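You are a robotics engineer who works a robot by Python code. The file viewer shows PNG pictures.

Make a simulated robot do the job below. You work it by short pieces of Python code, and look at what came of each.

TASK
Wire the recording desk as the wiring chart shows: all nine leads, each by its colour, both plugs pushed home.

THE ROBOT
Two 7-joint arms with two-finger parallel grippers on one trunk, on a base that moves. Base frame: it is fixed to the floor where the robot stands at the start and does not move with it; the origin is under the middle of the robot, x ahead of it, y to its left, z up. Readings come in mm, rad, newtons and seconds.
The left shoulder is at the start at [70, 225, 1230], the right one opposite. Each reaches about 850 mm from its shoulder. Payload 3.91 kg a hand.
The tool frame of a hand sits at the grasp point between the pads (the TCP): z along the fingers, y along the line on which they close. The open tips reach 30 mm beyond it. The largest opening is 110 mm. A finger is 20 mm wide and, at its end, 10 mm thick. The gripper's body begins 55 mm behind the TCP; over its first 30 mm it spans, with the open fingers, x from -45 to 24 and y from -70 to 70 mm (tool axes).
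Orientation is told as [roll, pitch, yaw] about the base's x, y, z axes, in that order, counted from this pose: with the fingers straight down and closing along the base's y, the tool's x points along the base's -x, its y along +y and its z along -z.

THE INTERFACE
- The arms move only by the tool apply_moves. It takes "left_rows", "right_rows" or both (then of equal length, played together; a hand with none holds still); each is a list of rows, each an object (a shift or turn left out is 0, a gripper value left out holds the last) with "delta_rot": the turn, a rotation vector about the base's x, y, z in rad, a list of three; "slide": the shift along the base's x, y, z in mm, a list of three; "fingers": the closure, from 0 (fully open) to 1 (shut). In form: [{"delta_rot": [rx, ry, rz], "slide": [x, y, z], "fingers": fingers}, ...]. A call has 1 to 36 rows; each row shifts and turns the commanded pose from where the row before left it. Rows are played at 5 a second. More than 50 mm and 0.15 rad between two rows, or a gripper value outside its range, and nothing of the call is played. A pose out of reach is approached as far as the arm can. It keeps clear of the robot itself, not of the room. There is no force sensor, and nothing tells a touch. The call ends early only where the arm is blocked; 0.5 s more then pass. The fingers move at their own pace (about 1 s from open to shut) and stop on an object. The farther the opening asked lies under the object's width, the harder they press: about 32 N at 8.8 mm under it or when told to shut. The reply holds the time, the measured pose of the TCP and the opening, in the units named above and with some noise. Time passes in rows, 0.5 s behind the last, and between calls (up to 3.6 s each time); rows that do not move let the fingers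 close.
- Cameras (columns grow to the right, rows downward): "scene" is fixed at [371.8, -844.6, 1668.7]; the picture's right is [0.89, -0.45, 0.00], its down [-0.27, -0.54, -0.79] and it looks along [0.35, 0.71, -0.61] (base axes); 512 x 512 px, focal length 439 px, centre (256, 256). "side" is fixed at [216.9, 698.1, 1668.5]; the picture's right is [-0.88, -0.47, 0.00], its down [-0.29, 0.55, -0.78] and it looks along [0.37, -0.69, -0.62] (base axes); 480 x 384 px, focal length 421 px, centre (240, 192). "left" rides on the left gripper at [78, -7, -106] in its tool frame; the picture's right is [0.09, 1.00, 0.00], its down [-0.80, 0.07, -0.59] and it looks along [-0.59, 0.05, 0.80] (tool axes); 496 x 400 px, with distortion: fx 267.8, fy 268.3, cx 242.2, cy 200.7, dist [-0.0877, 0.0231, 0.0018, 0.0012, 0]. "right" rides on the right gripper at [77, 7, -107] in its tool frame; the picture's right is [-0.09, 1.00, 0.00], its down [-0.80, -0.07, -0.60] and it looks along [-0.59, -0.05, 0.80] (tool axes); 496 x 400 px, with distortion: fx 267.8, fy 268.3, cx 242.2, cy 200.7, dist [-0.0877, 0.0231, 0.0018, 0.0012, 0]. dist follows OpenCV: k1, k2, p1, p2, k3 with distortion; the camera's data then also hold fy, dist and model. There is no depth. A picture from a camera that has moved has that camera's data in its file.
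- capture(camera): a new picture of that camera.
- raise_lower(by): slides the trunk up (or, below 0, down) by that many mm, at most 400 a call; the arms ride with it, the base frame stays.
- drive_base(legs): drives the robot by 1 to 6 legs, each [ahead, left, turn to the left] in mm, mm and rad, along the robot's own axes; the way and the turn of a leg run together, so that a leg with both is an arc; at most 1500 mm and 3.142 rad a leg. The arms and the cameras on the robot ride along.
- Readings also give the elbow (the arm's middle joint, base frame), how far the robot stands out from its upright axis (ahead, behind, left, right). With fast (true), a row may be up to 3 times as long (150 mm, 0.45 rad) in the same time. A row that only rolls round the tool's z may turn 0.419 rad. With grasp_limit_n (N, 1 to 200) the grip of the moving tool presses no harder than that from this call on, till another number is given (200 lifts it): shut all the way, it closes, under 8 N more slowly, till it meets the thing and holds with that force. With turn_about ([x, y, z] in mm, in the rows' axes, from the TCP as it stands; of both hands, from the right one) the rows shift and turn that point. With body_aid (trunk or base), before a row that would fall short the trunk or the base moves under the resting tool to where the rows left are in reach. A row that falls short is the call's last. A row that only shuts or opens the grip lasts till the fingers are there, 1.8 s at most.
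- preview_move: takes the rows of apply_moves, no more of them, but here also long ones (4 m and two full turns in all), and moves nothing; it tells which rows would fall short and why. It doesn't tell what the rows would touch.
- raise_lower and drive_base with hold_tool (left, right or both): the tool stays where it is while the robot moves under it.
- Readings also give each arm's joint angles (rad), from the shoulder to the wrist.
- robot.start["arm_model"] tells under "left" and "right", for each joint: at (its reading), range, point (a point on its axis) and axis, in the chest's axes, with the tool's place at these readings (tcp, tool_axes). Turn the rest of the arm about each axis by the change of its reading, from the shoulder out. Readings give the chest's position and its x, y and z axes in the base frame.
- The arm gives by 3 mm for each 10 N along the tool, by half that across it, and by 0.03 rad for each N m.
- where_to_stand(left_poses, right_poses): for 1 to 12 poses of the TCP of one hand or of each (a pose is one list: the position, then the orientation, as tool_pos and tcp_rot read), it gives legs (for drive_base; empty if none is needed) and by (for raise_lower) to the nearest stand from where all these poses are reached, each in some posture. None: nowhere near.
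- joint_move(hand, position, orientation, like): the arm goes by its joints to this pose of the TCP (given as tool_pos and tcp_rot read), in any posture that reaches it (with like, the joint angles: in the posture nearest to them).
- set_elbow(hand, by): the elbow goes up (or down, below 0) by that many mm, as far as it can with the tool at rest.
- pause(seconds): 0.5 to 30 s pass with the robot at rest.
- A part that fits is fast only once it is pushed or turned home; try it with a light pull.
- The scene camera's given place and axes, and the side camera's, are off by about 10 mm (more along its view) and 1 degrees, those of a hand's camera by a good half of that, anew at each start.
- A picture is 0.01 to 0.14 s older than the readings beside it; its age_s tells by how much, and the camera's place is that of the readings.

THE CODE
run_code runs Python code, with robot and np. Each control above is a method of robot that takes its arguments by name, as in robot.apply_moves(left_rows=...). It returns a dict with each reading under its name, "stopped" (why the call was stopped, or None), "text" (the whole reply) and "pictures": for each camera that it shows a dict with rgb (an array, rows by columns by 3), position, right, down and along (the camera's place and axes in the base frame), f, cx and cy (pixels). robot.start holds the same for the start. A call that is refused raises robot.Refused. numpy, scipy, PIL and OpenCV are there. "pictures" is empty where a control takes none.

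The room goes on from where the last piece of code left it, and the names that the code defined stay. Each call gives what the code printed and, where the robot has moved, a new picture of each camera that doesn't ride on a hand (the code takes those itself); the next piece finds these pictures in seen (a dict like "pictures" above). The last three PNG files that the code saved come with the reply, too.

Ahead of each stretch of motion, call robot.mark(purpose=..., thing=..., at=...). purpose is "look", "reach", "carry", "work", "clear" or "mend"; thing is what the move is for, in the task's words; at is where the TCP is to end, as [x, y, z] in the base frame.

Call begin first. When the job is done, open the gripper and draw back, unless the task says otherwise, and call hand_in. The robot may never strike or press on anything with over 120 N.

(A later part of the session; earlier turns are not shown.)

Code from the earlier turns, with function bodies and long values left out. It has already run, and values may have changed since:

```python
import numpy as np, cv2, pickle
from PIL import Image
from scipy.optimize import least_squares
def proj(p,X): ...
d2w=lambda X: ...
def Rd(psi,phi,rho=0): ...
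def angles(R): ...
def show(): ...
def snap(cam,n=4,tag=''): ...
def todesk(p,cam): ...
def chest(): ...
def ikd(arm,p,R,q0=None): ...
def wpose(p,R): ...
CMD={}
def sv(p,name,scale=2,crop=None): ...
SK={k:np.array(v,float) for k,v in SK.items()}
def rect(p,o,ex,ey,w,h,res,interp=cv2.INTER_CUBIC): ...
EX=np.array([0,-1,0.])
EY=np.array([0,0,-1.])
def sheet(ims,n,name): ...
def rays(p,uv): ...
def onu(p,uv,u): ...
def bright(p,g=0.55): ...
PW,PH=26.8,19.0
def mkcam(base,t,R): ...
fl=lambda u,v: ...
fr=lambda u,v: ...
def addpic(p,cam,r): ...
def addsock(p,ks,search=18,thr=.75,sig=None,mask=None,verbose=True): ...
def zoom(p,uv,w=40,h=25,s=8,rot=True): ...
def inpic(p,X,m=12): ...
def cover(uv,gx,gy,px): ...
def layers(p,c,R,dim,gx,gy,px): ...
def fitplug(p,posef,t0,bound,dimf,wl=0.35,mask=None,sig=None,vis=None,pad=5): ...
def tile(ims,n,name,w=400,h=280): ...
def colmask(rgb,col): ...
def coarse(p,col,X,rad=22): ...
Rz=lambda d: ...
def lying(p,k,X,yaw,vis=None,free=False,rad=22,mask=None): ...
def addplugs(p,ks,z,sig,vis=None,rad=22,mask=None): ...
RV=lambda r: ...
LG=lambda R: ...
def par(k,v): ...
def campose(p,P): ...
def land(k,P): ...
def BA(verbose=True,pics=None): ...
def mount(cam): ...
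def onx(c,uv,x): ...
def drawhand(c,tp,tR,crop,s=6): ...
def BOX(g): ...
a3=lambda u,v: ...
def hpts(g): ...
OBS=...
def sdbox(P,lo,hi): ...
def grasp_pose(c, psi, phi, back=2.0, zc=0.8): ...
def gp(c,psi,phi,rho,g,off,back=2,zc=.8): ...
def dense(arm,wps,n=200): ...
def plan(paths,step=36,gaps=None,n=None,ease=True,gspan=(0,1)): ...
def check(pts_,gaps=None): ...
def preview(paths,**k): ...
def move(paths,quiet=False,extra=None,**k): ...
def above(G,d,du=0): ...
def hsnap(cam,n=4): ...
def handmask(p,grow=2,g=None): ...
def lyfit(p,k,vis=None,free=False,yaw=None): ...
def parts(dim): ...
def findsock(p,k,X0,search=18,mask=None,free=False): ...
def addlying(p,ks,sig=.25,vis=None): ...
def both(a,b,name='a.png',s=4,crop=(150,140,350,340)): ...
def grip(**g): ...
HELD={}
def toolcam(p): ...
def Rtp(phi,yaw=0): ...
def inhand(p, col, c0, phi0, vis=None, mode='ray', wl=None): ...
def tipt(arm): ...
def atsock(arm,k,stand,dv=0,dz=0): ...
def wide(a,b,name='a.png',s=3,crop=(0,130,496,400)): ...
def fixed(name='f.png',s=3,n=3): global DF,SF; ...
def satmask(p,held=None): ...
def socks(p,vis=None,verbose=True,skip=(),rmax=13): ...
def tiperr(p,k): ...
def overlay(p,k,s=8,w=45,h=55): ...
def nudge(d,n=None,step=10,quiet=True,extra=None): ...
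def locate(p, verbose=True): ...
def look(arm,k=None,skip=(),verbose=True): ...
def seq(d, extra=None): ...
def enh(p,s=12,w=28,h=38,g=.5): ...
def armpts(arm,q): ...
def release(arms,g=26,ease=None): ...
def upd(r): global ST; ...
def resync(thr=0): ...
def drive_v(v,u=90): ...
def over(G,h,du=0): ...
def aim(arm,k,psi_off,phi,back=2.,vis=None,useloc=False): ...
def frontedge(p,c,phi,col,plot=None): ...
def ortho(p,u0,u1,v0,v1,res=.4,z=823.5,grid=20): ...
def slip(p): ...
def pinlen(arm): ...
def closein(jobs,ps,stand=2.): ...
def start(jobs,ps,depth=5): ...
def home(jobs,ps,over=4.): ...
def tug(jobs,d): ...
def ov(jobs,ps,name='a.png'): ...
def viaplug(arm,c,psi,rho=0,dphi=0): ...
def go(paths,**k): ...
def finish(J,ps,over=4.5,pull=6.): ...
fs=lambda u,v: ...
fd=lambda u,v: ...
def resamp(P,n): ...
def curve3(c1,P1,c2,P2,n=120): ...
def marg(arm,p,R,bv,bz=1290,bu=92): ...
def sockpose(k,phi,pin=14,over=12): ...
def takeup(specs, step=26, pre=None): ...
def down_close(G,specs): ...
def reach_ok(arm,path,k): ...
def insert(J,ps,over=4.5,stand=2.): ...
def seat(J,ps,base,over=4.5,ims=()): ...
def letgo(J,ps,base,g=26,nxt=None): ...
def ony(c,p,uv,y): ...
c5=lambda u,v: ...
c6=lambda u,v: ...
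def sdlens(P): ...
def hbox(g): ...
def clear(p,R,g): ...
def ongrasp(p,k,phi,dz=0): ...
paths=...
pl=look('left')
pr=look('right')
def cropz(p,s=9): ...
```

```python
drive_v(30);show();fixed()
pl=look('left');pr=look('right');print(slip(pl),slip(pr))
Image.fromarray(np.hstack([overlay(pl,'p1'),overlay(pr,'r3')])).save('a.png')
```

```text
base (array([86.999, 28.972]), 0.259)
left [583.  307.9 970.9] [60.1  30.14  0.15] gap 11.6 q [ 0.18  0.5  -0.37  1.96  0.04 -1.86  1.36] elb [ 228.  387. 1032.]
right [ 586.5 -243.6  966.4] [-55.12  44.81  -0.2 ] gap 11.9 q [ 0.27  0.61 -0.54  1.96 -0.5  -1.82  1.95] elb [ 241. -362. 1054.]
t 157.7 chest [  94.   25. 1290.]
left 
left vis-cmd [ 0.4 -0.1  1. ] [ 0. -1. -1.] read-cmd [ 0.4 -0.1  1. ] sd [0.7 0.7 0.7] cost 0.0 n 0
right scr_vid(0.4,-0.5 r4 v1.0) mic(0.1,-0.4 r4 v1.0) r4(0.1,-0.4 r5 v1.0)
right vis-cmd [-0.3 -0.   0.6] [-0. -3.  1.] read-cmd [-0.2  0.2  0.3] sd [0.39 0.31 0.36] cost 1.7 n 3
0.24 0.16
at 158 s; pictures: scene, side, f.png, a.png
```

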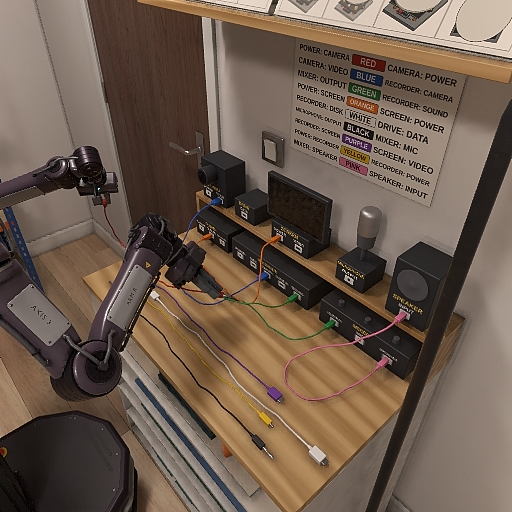

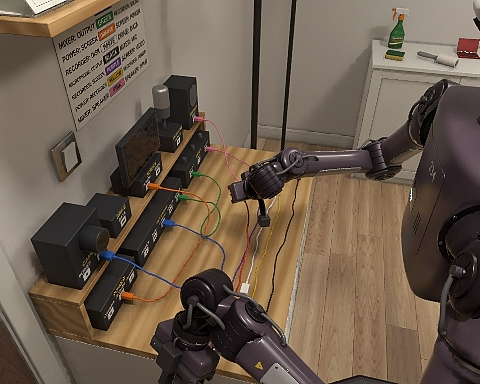

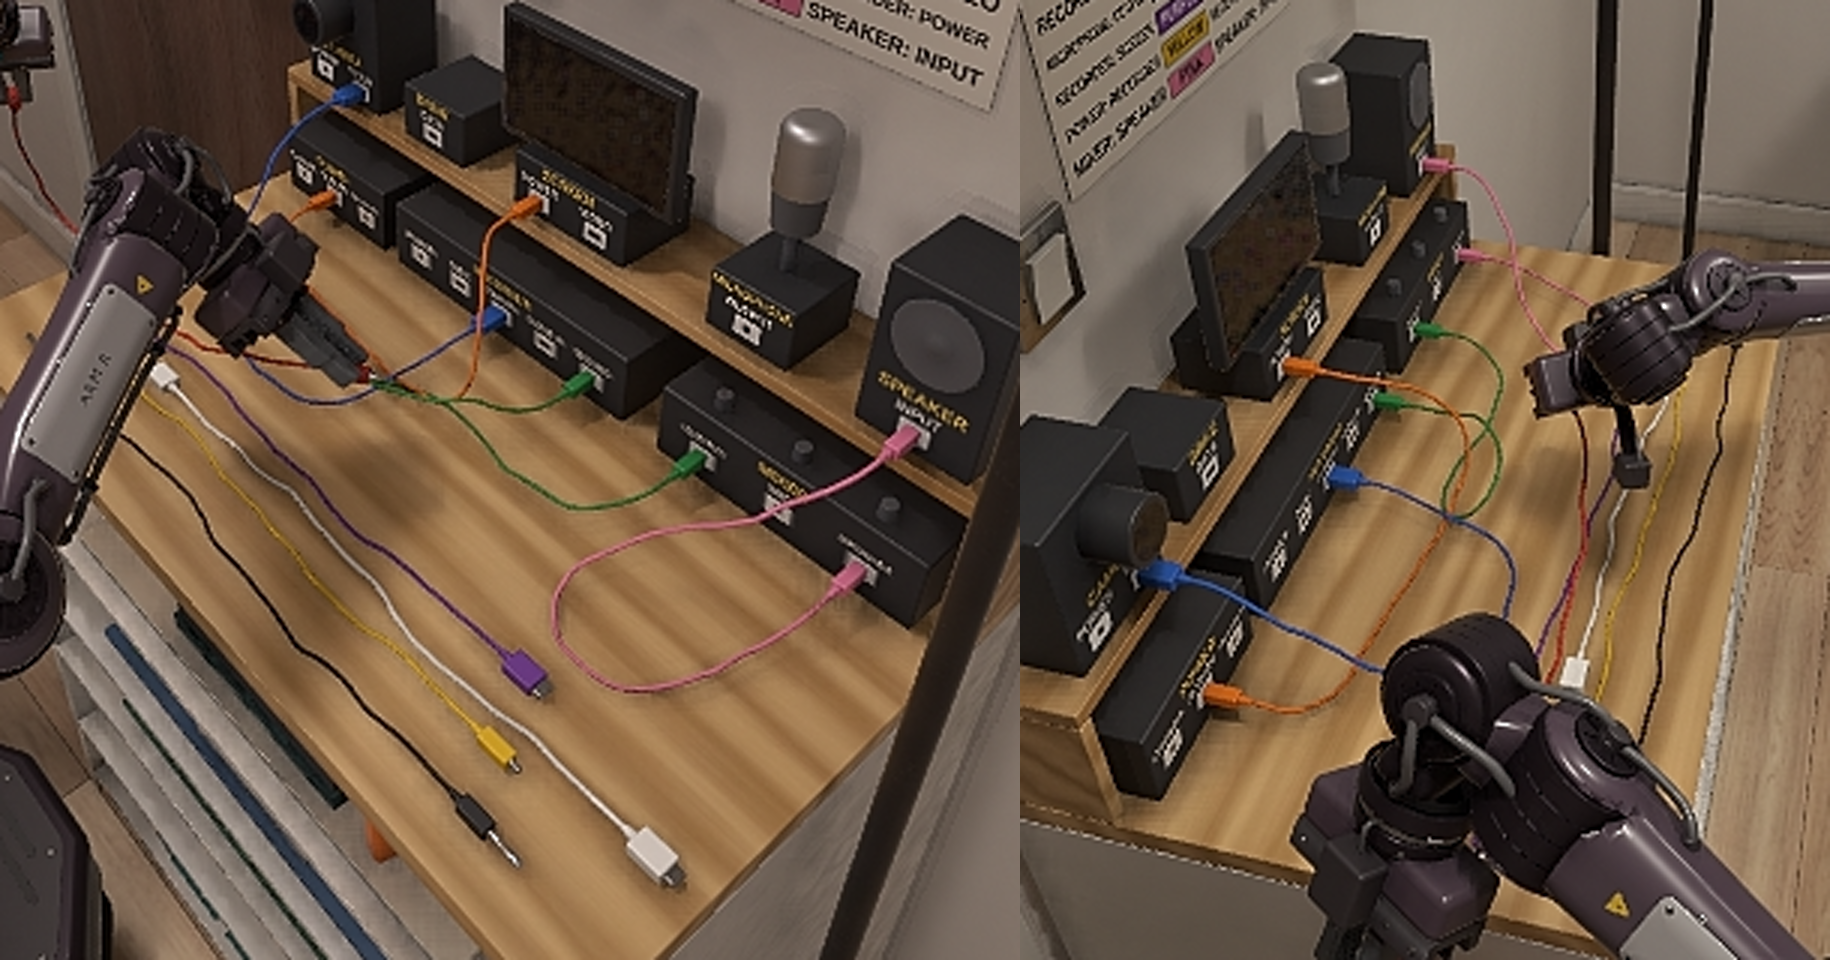

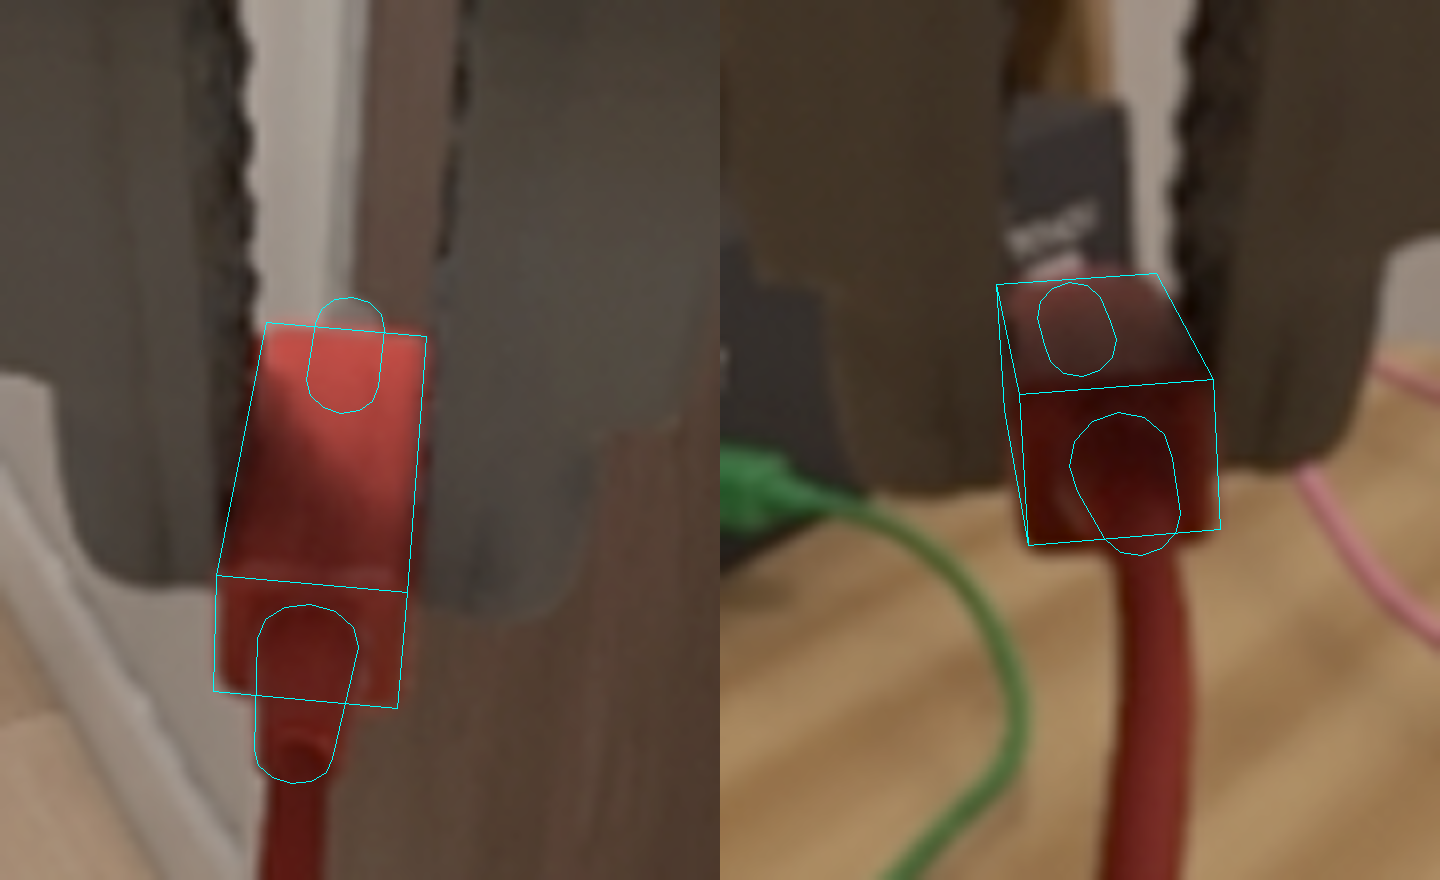

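```python
paths={'left':[viaplug('left',(690,215,915),45,0,2),viaplug('left',(745,140,865),14),atsock('left','p1',22),atsock('left','p1',9)],
       'right':[viaplug('right',(650,-300,960),-55)]}
if reach_ok('left',paths['left'],'p1') and go(paths):
    pl=look('left','p1');print(slip(pl));Image.fromarray(overlay(pl,'p1')).save('a.png');fixed()
```

```text
left 14 fing (22.4, 'lowdev') body (55.3, 'shelf') tipz 23.6 bodyz 93.9
right 14 fing (161.9, 'lowdev') body (178.4, 'scrbase') tipz 116.4 bodyz 154.4
left rows 14 at [768.9 121.6 876.6] err [-0.6  1.1  0. ] [-2. -1. -3.] gap 11.7 q [ 0.65  0.08 -0.46  1.04 -0.39 -1.15  0.81] t 161.0
right rows 14 at [ 640.2 -284.8  983. ] err [0.5 0.1 0.9] [-3.  3. -1.] gap 11.9 q [ 0.36  0.6  -0.45  1.82 -0.52 -1.73  1.83] t 161.0
left p1(-0.3,0.3 r4 v0.2) p3(0.2,0.4 r9 v1.0)
left vis-cmd [-0.7  1.1  0.1] [-3. -1. -4.] read-cmd [-0.2  0.9  0.2] sd [0.38 0.26 0.27] cost 0.8 n 2
left p1 tip [-9.66  0.84  0.15] axis [-0.2  0.1]
-0.1
at 161 s; pictures: scene, side, a.png, f.png
```

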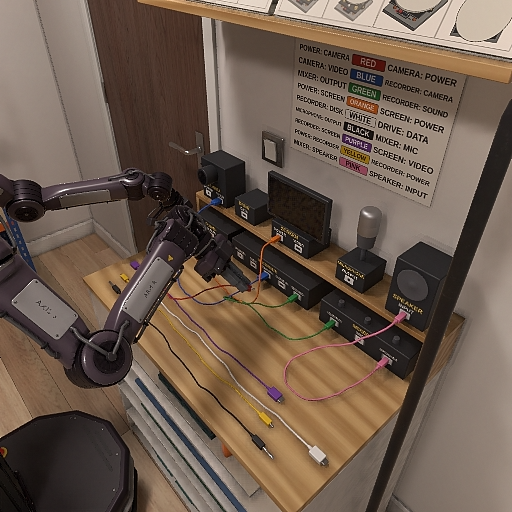

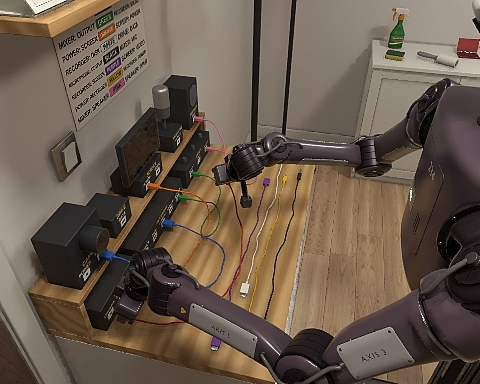

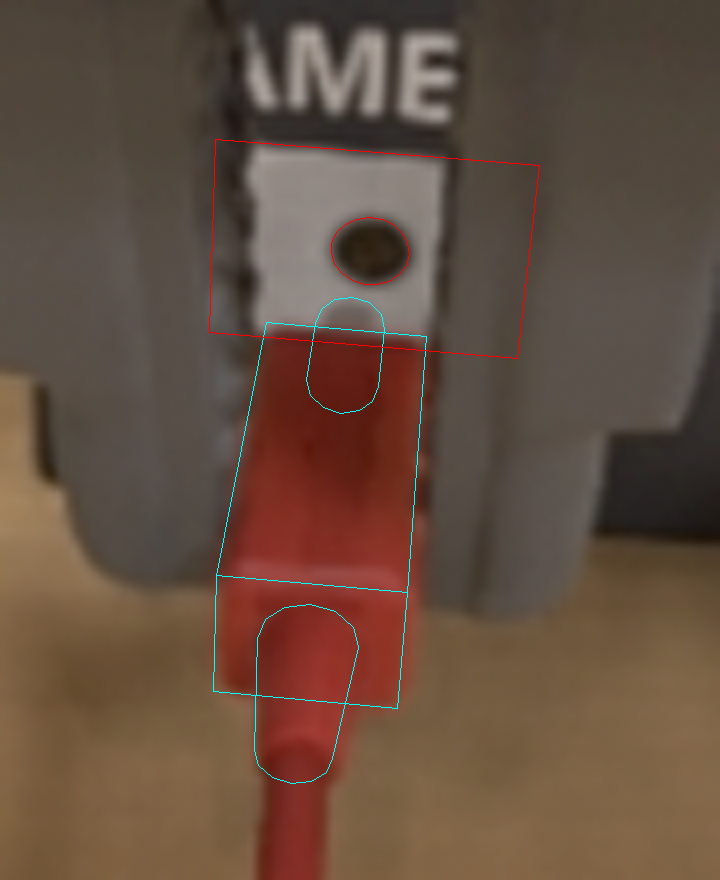

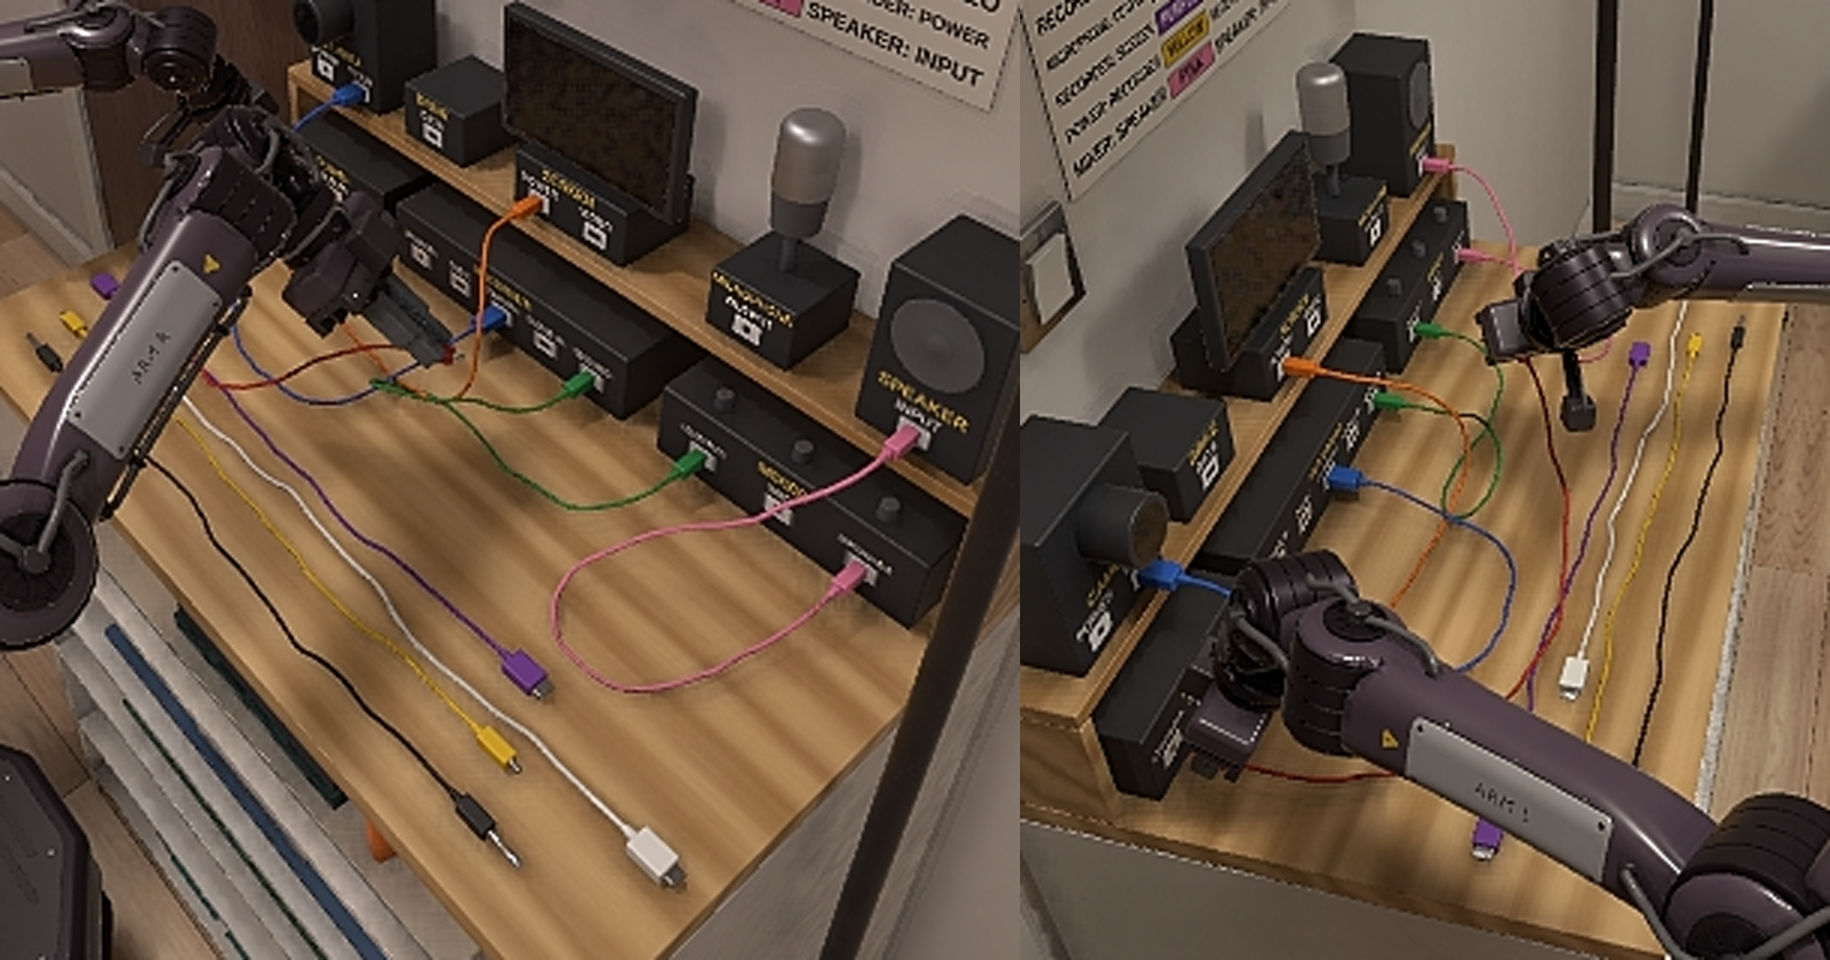

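```python
J={'left':'p1'};ps,base,ok=insert(J,{'left':pl});print(ok)
```

```text
left p1 tip [-0.7  -0.18 -0.79] axis [-0.2 -0.1]
left base lag [ 0.7  0.9 -0.6] slip -0.22
left p1 tip [ 3.35 -0.04  0.61] axis [-0.2 -0.3]
left slip -0.29 lag [-0.9  0.8  0.1] [-2.  5. -4.]
left p1 tip [9.53 0.15 0.65] axis [-0.3 -0.8]
left HOME slip -0.17 lag [-5.6  1.   0.5] [ 1. 14. -7.]
pressed by {'left': np.float64(6.3)}
left p1 tip [9.28 0.08 0.49] axis [-0.1  0. ]
left TUG slip -0.16 lag [ 2.3  0.9 -0.2] [-3. -0. -2.]
left depth change under pull -0.25
True
at 164 s; pictures: scene, side, a.png
```

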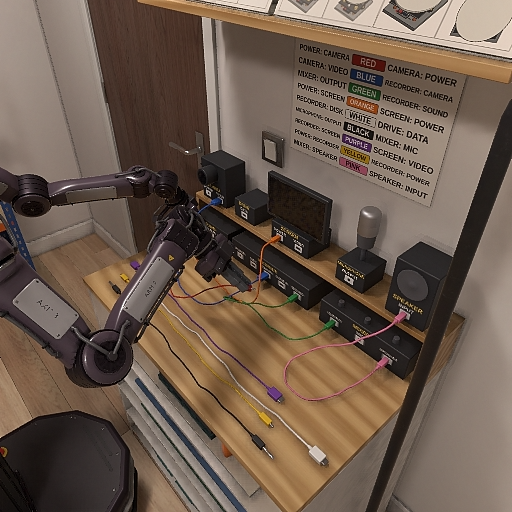

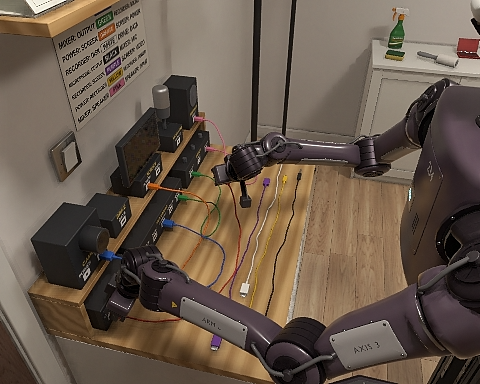

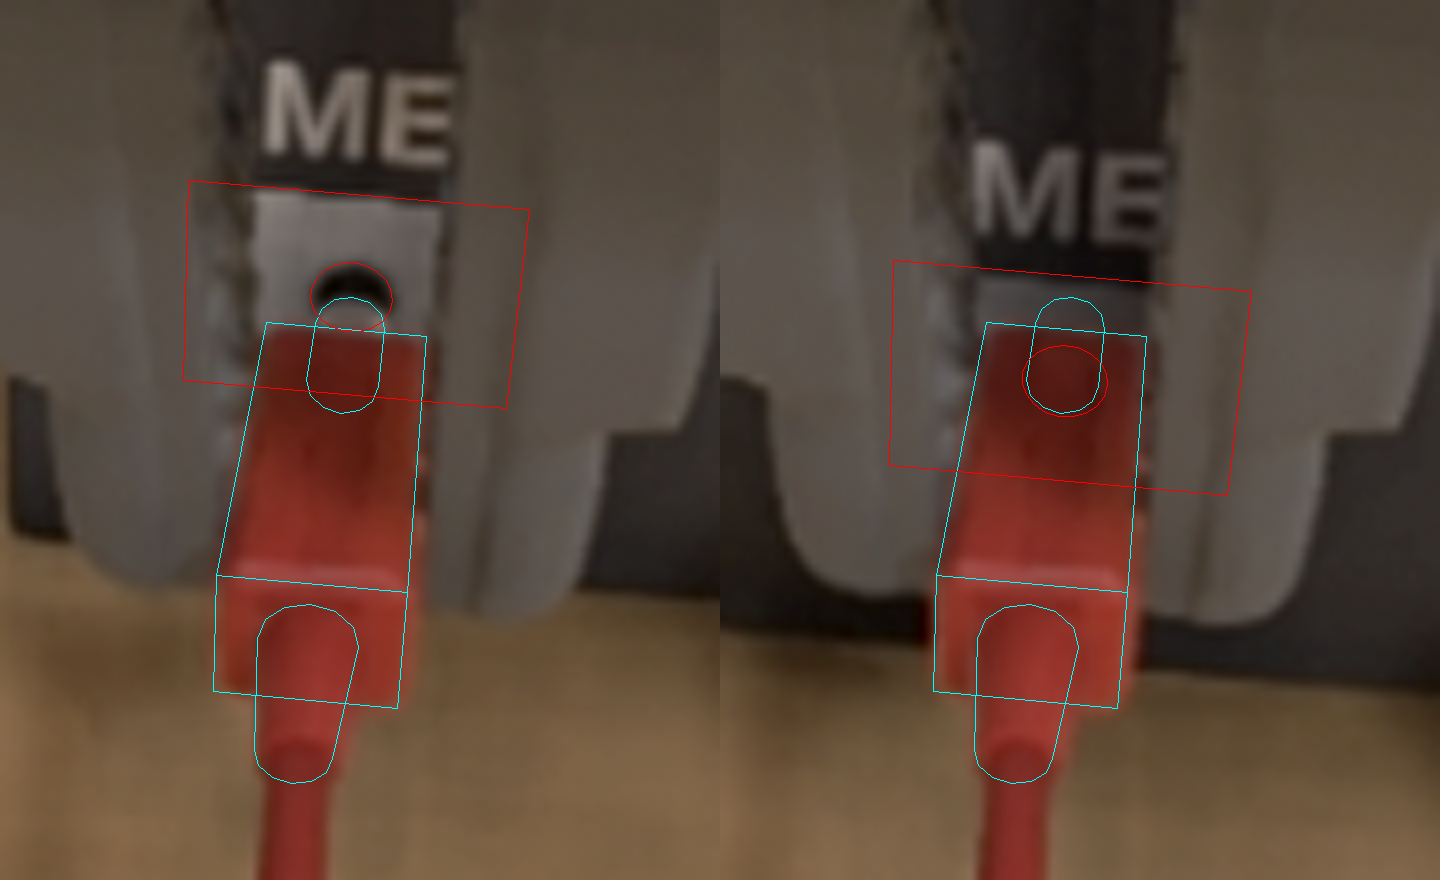

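```python
park=(np.array([565.,325,965]),Rd(65,32))
print(marg('left',*park,30))
letgo(J,ps,base,26,park[0])
go({'left':[above(CMD['left'],35),(np.array([700.,170,945]),Rd(15,28))]})
robot.mark(purpose='carry',thing='red lead',at=d2w(atsock('right','cam_pow',9)[0]).tolist())
paths={'left':[(np.array([620.,270,962]),Rd(45,31)),park],
       'right':[viaplug('right',(680,-150,985),-30),viaplug('right',(730,10,995),-2),viaplug('right',(775,100,980),2),atsock('right','cam_pow',22),atsock('right','cam_pow',9)]}
if reach_ok('right',paths['right'],'cam_pow') and go(paths,gaps={'left':31}):
    pr=look('right','cam_pow');print(slip(pr));Image.fromarray(overlay(pr,'cam_pow')).save('a.png');fixed()
```

```text
0.13
left gap 25.8
left 5 fing (4.8, 'lowdev') body (37.8, 'shelf') tipz 24.7 bodyz 94.9
left rows 5 at [698.8 171.3 944.2] err [-1.2  1.3 -0.8] [-2. -2. -2.] gap 25.8 q [ 0.41  0.18 -0.38  1.58 -0.34 -1.49  0.97] t 167.3
REACH right hand would fall short: row 13, 14 (row 13: the arm would meet the other arm; short by 25.0 mm and 0.017 rad; another posture of the arm reaches the last pose; with body_aid the robot looks for a place from which the rows are in reach)
at 167 s; pictures: scene, side
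```

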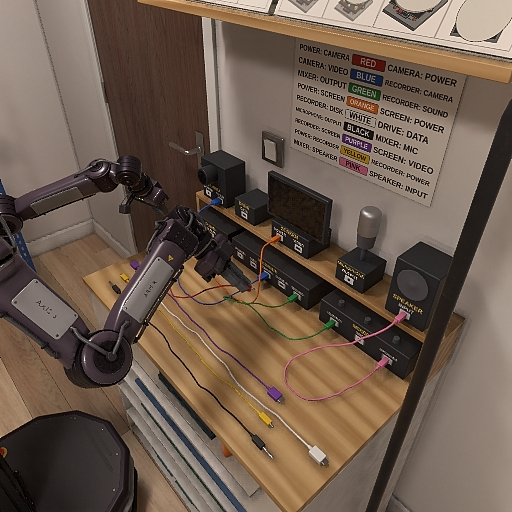

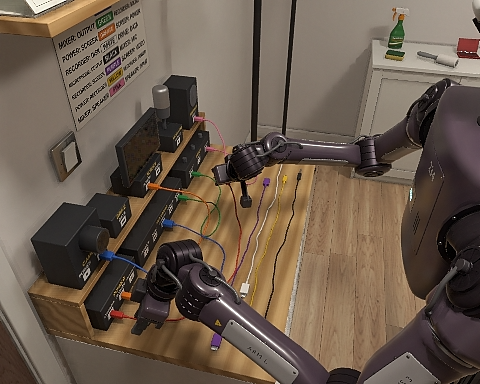

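```python
def reach2(paths,J):
    rows,_=plan({a_:list(w)+([atsock(a_,J[a_],-(pinlen(a_)+10))] if a_ in J else []) for a_,w in paths.items()});t=robot.preview_move(**rows)['text']
    if not t.startswith('every'): print('REACH',t)
    return t.startswith('every')
if reach2(paths,{'right':'cam_pow'}) and go(paths,gaps={'left':31}):
    pr=look('right','cam_pow');print(slip(pr));Image.fromarray(overlay(pr,'cam_pow')).save('a.png');fixed()
```

```text
left 16 fing (89.5, 'lowdev') body (104.1, 'lens') tipz 92.2 bodyz 160.7
right 16 fing (24.5, 'camera') body (24.7, 'lens') tipz 132.3 bodyz 169.7
left rows 16 at [564.3 325.8 964. ] err [-0.7  0.8 -1. ] [-7. -2.  1.] gap 30.8 q [ 0.12  0.52 -0.31  2.   -0.08 -1.87  1.54] t 171.7
right rows 16 at [796.  117.1 994.3] err [-0.3  1.3  1.8] [-1. -4.  3.] gap 11.9 q [ 1.07 -0.09 -1.11  0.88 -0.44 -1.04  1.48] t 171.7
right 
right vis-cmd [-0.9  1.5  2.1] [-1. -5.  5.] read-cmd [-0.9  1.5  2.1] sd [0.7 0.7 0.7] cost 0.0 n 0
right cam_pow tip [-9.84  1.69  2.33] axis [0.3 0.3]
0.12
at 172 s; pictures: scene, side, a.png, f.png
```

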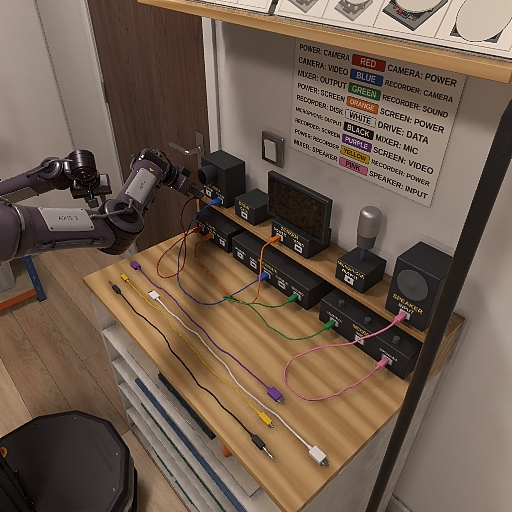

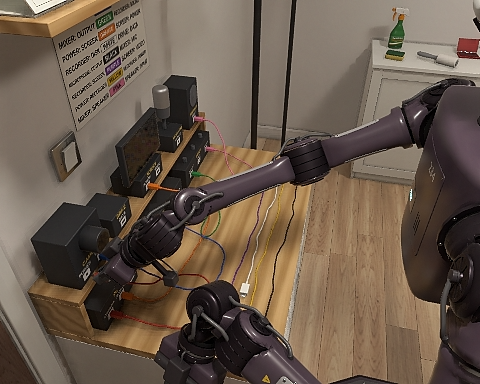

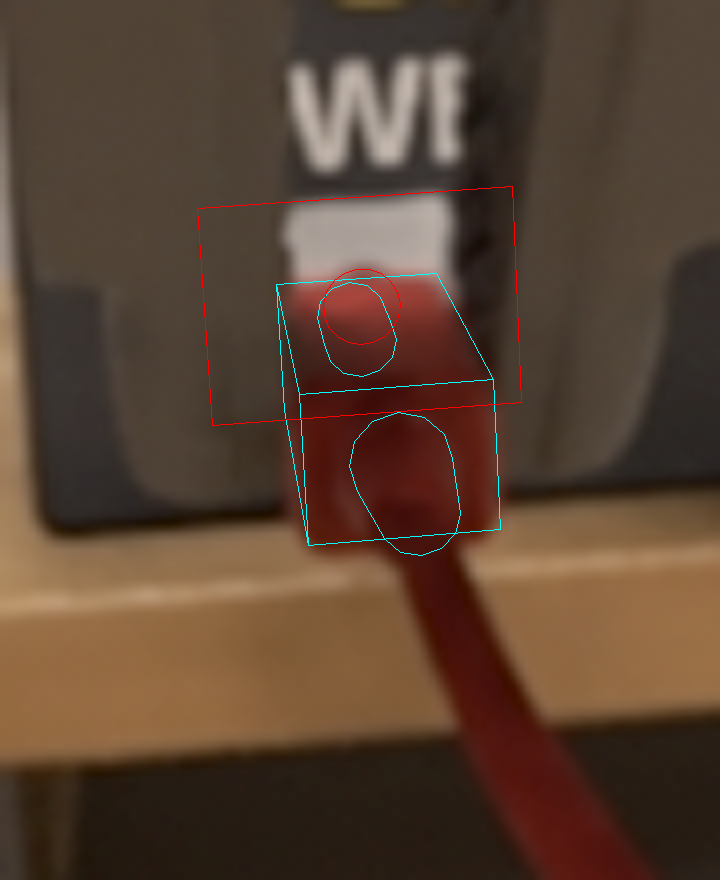

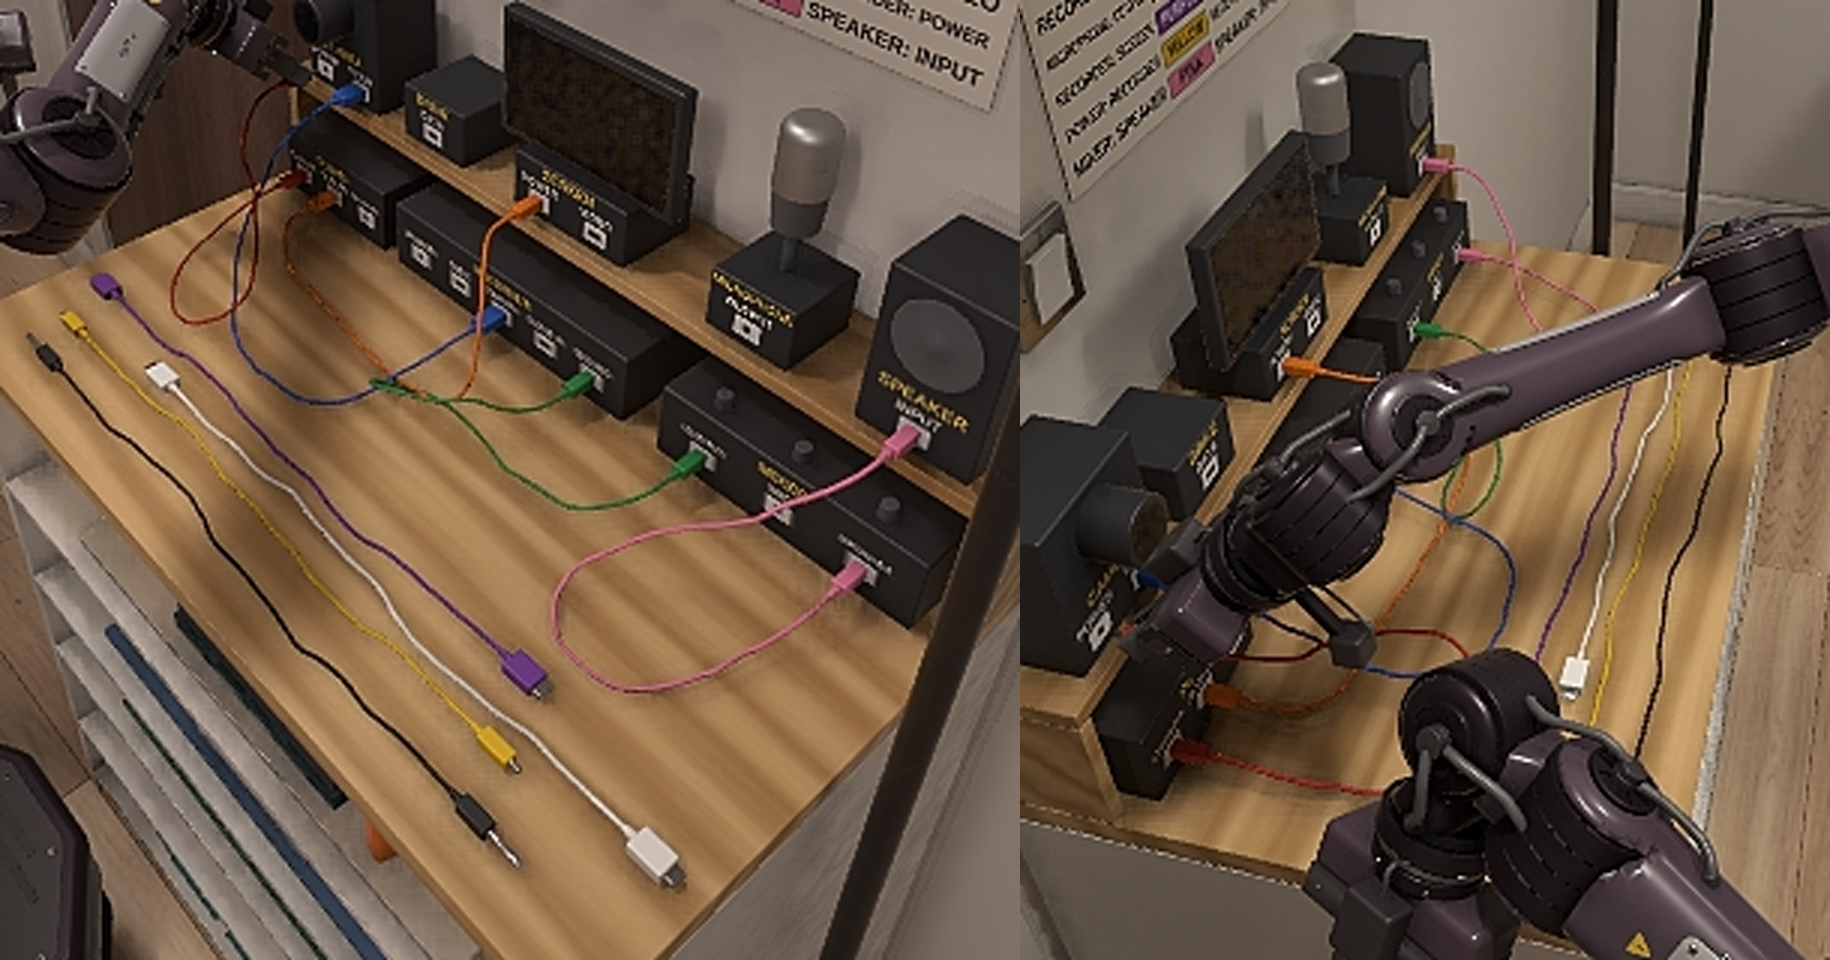

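```python
def proj_all(p,s=4,crop=(60,120,460,400),keys=None):
    im=cv2.resize(((p['rgb']/255.)**.75*255).astype(np.uint8),None,fx=s,fy=s,interpolation=cv2.INTER_CUBIC)
    T=lambda u:((u+.5)*s-.5).round().astype(np.int32)
    for k in keys or SK:
        X=SK[k]
        if (X-p['position'])@p['along']<30: continue
        P=[X+EX*i*PW/2+EY*j*PH/2 for i,j in((-1,-1),(1,-1),(1,1),(-1,1))];uv=proj(p,P)
        if abs(uv).max()<900: cv2.polylines(im,[T(uv)],True,(255,0,0),1)
    im=im[::-1,::-1];return im[crop[1]*s:crop[3]*s,crop[0]*s:crop[2]*s].copy()
Image.fromarray(proj_all(pr)).save('a.png')
```

```text
at 172 s; pictures: a.png
```

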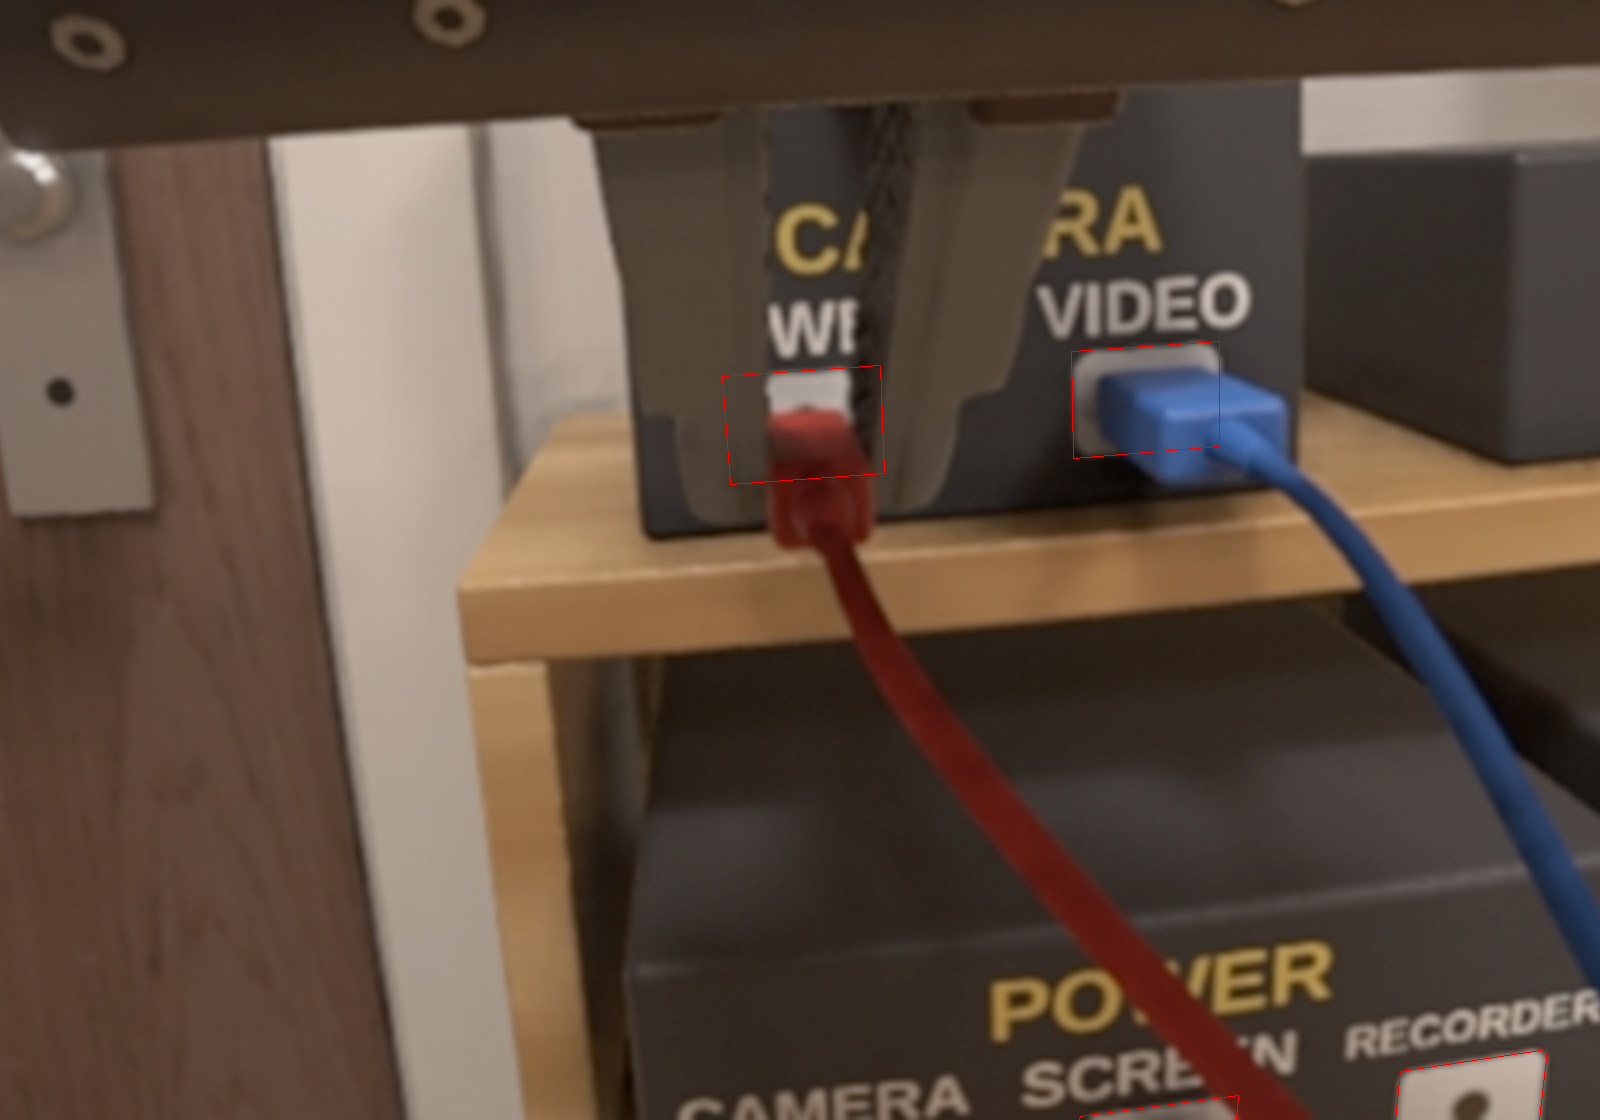

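```python
J={'right':'cam_pow'};ps,base,ok=insert(J,{'right':pr});print(ok)
Image.fromarray(proj_all(ps['right'])).save('b.png')
```

```text
right cam_pow tip [-2.14 -1.24 -0.65] axis [0.3 0.3]
right base lag [-1.1  0.3  1.5] slip 1.4
right cam_pow tip [ 2.39 -0.36  0.05] axis [0.1 0.2]
right slip -0.2 lag [-3.6  0.1  1.6] [-3. -3.  1.]
NOT ENTERED?
False
at 173 s; pictures: scene, side, a.png, b.png
```

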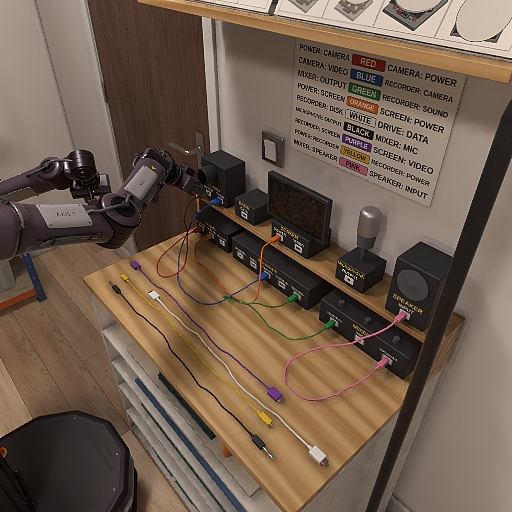

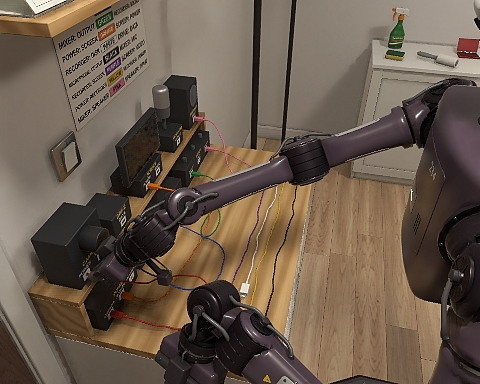

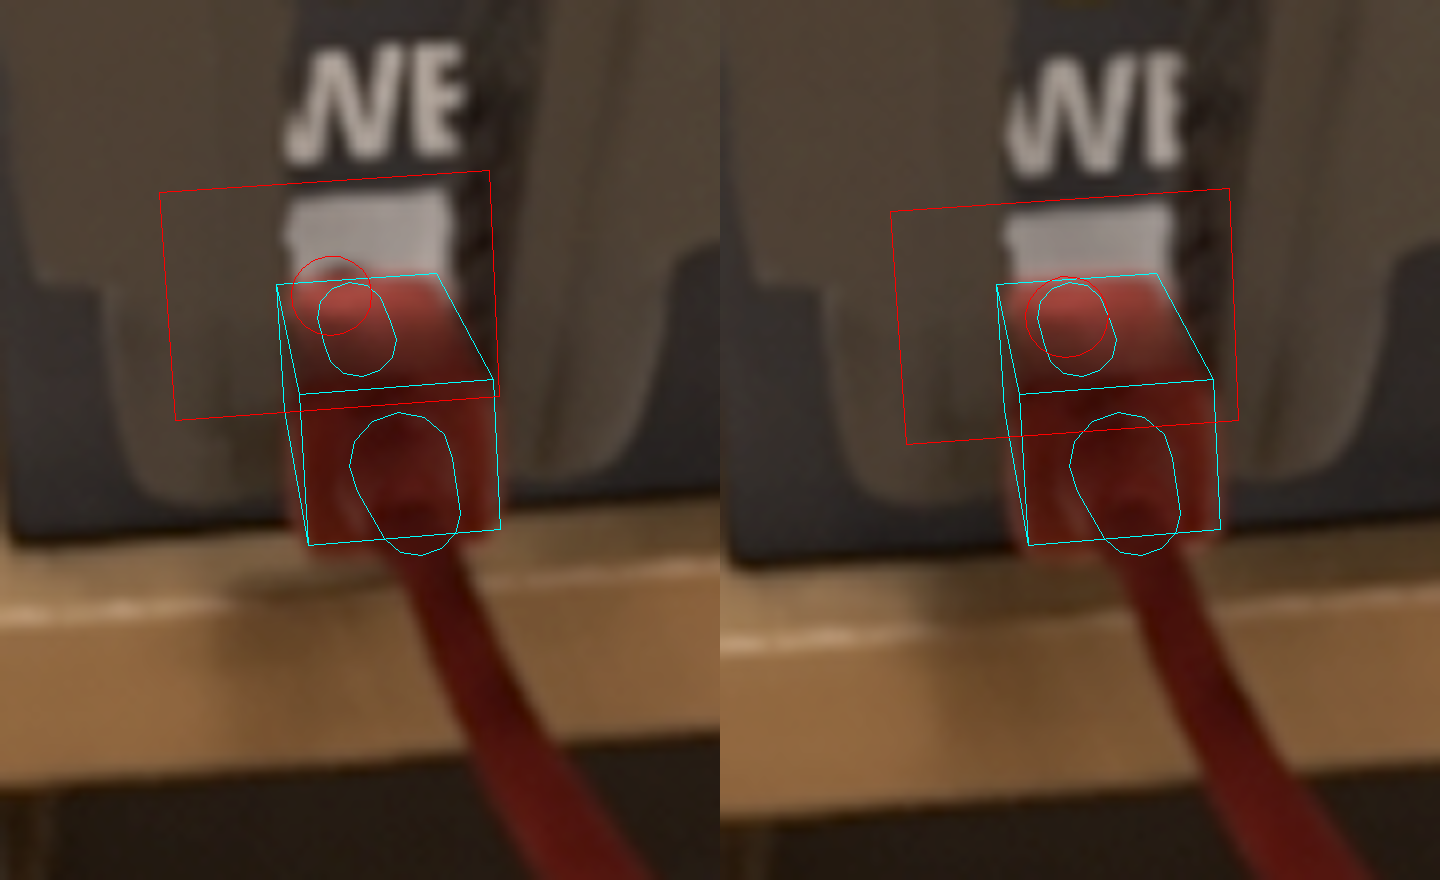

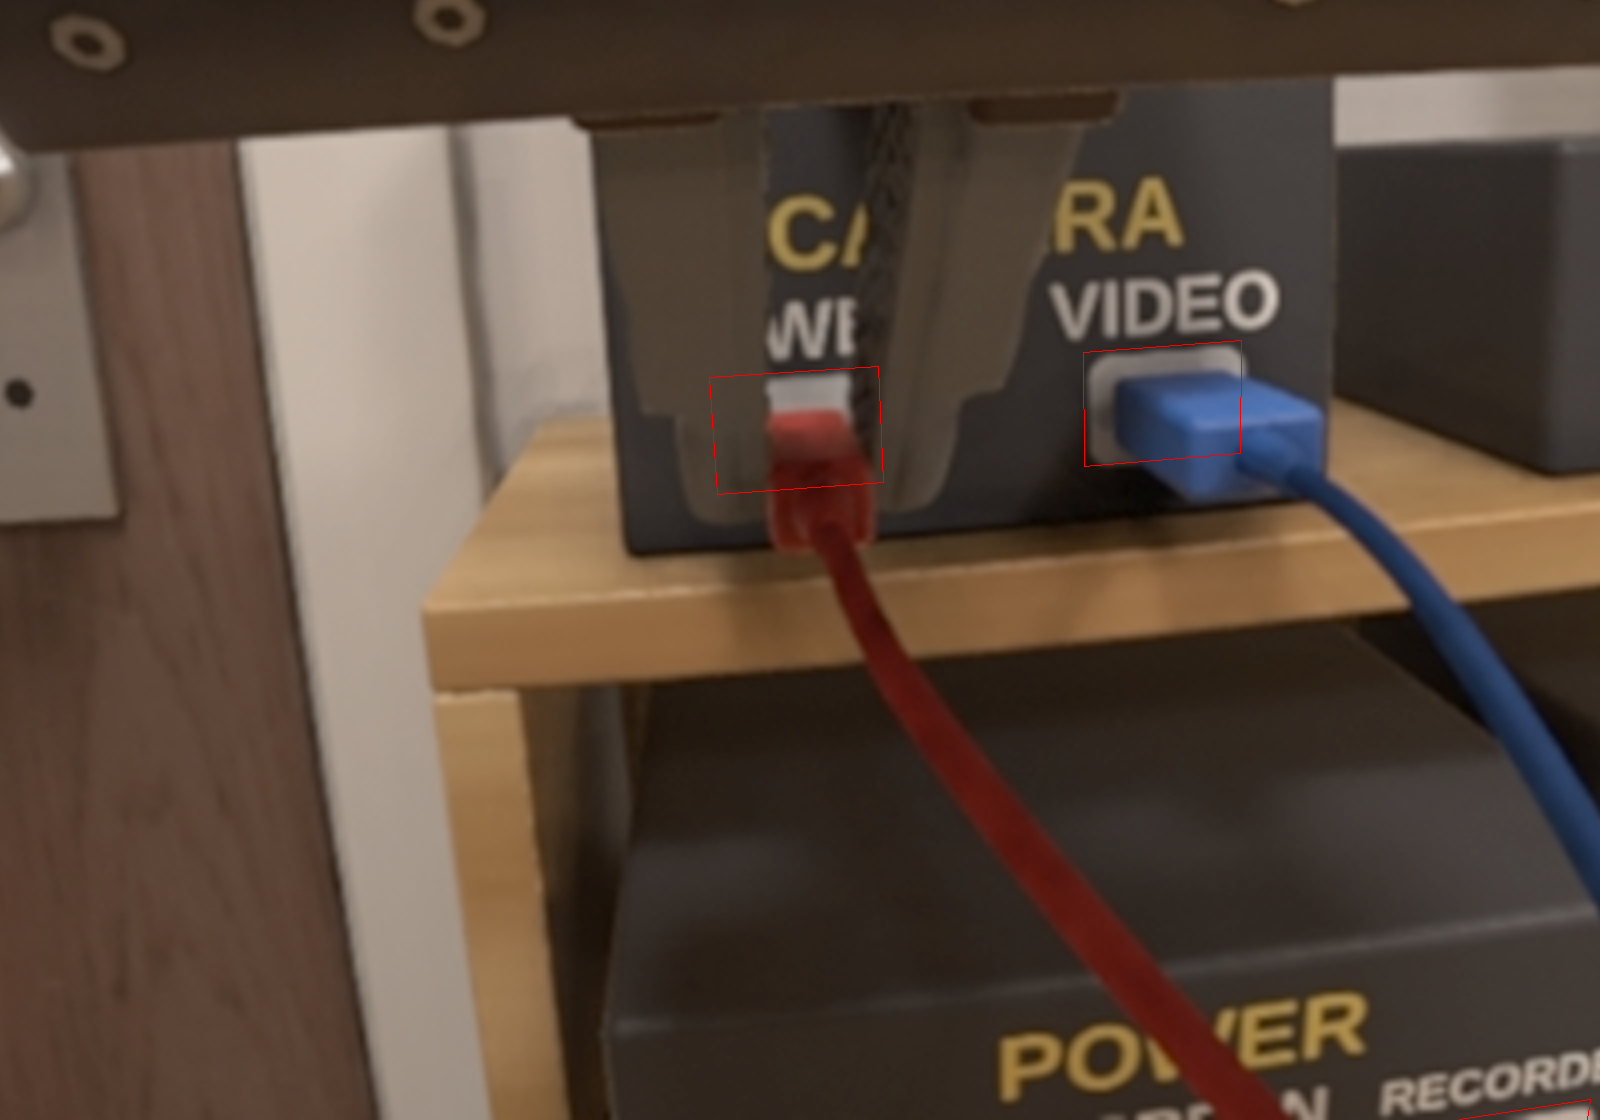

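```python
def facefit(pref,p,u,v0,v1,z0,z1,res=.5,maskref=None):
    # refine p's position so that the plane u looks as in pref
    vv,zz=np.meshgrid(np.arange(v0,v1,res),np.arange(z0,z1,res));X=np.c_[np.full(vv.size,u),vv.ravel(),zz.ravel()]
    def samp(img,cam):
        uv=proj(cam,X).astype(np.float32);return cv2.remap(img,uv[:,0].reshape(vv.shape),uv[:,1].reshape(vv.shape),cv2.INTER_LINEAR,borderValue=0)
    g=lambda q:cv2.GaussianBlur(q['rgb'].astype(np.float32).mean(2),(0,0),.7)
    def mk(q):
        r=q['rgb'].astype(float);bad=((r[...,2]-r[...,0])>15)|((r[...,0]-r[...,1])>28)
        return (cv2.erode((handmask(q)&~bad).astype(np.uint8),np.ones((7,7)))>0).astype(np.float32)
    A=samp(g(pref),pref);m=(samp(mk(pref),pref)>.99)&(samp(mk(p),p)>.99);gp=g(p)
    def f(d):
        cam=dict(p);cam['position']=p['position']+d;B=samp(gp,cam)[m];M=np.c_[B,np.ones_like(B)];co=np.linalg.lstsq(M,A[m],rcond=None)[0];return M@co-A[m]
    r=least_squares(f,np.zeros(3),jac=lambda d:np.stack([(f(d+e*.15)-f(d-e*.15))/.3 for e in np.eye(3)],1),loss='soft_l1',f_scale=5)
    return r.x,np.sqrt(np.mean(r.fun**2)),m.sum()
d,rms,n=facefit(pr,ps['right'],849.5,36,134,953,1010);print(d,rms,n,'tip',ps['right']['err']+d)
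```

```text
[0.723 0.315 0.364] 3.8780572 6051 tip [ 3.115 -0.043  0.411]
at 173 s; pictures: none, as the robot has not moved
```

```python
ps['right']['err']=ps['right']['err']+[.5,0,0]
ps,base,ok=seat(J,ps,base);print(ok)
d,rms,n=facefit(pr,ps['right'],849.5,36,134,953,1010);print(d,rms,n,'tip',ps['right']['err']+d)
Image.fromarray(proj_all(ps['right'])).save('b.png')
```

```text
right cam_pow tip [ 9.78  0.1  -0.02] axis [ 0.2 -0.3]
right HOME slip 0.44 lag [-7.7  0.5  1.9] [-4.  5.  2.]
pressed by {'right': np.float64(6.6)}
right cam_pow tip [ 9.83 -0.26 -0.01] axis [-0.1  0.3]
right TUG slip 0.72 lag [1.  0.3 1.5] [-1. -5. -2.]
right depth change under pull 0.05
True
[ 0.869 -0.018  0.382] 5.7409835 6038 tip [10.696 -0.274  0.377]
at 175 s; pictures: scene, side, a.png, b.png
```

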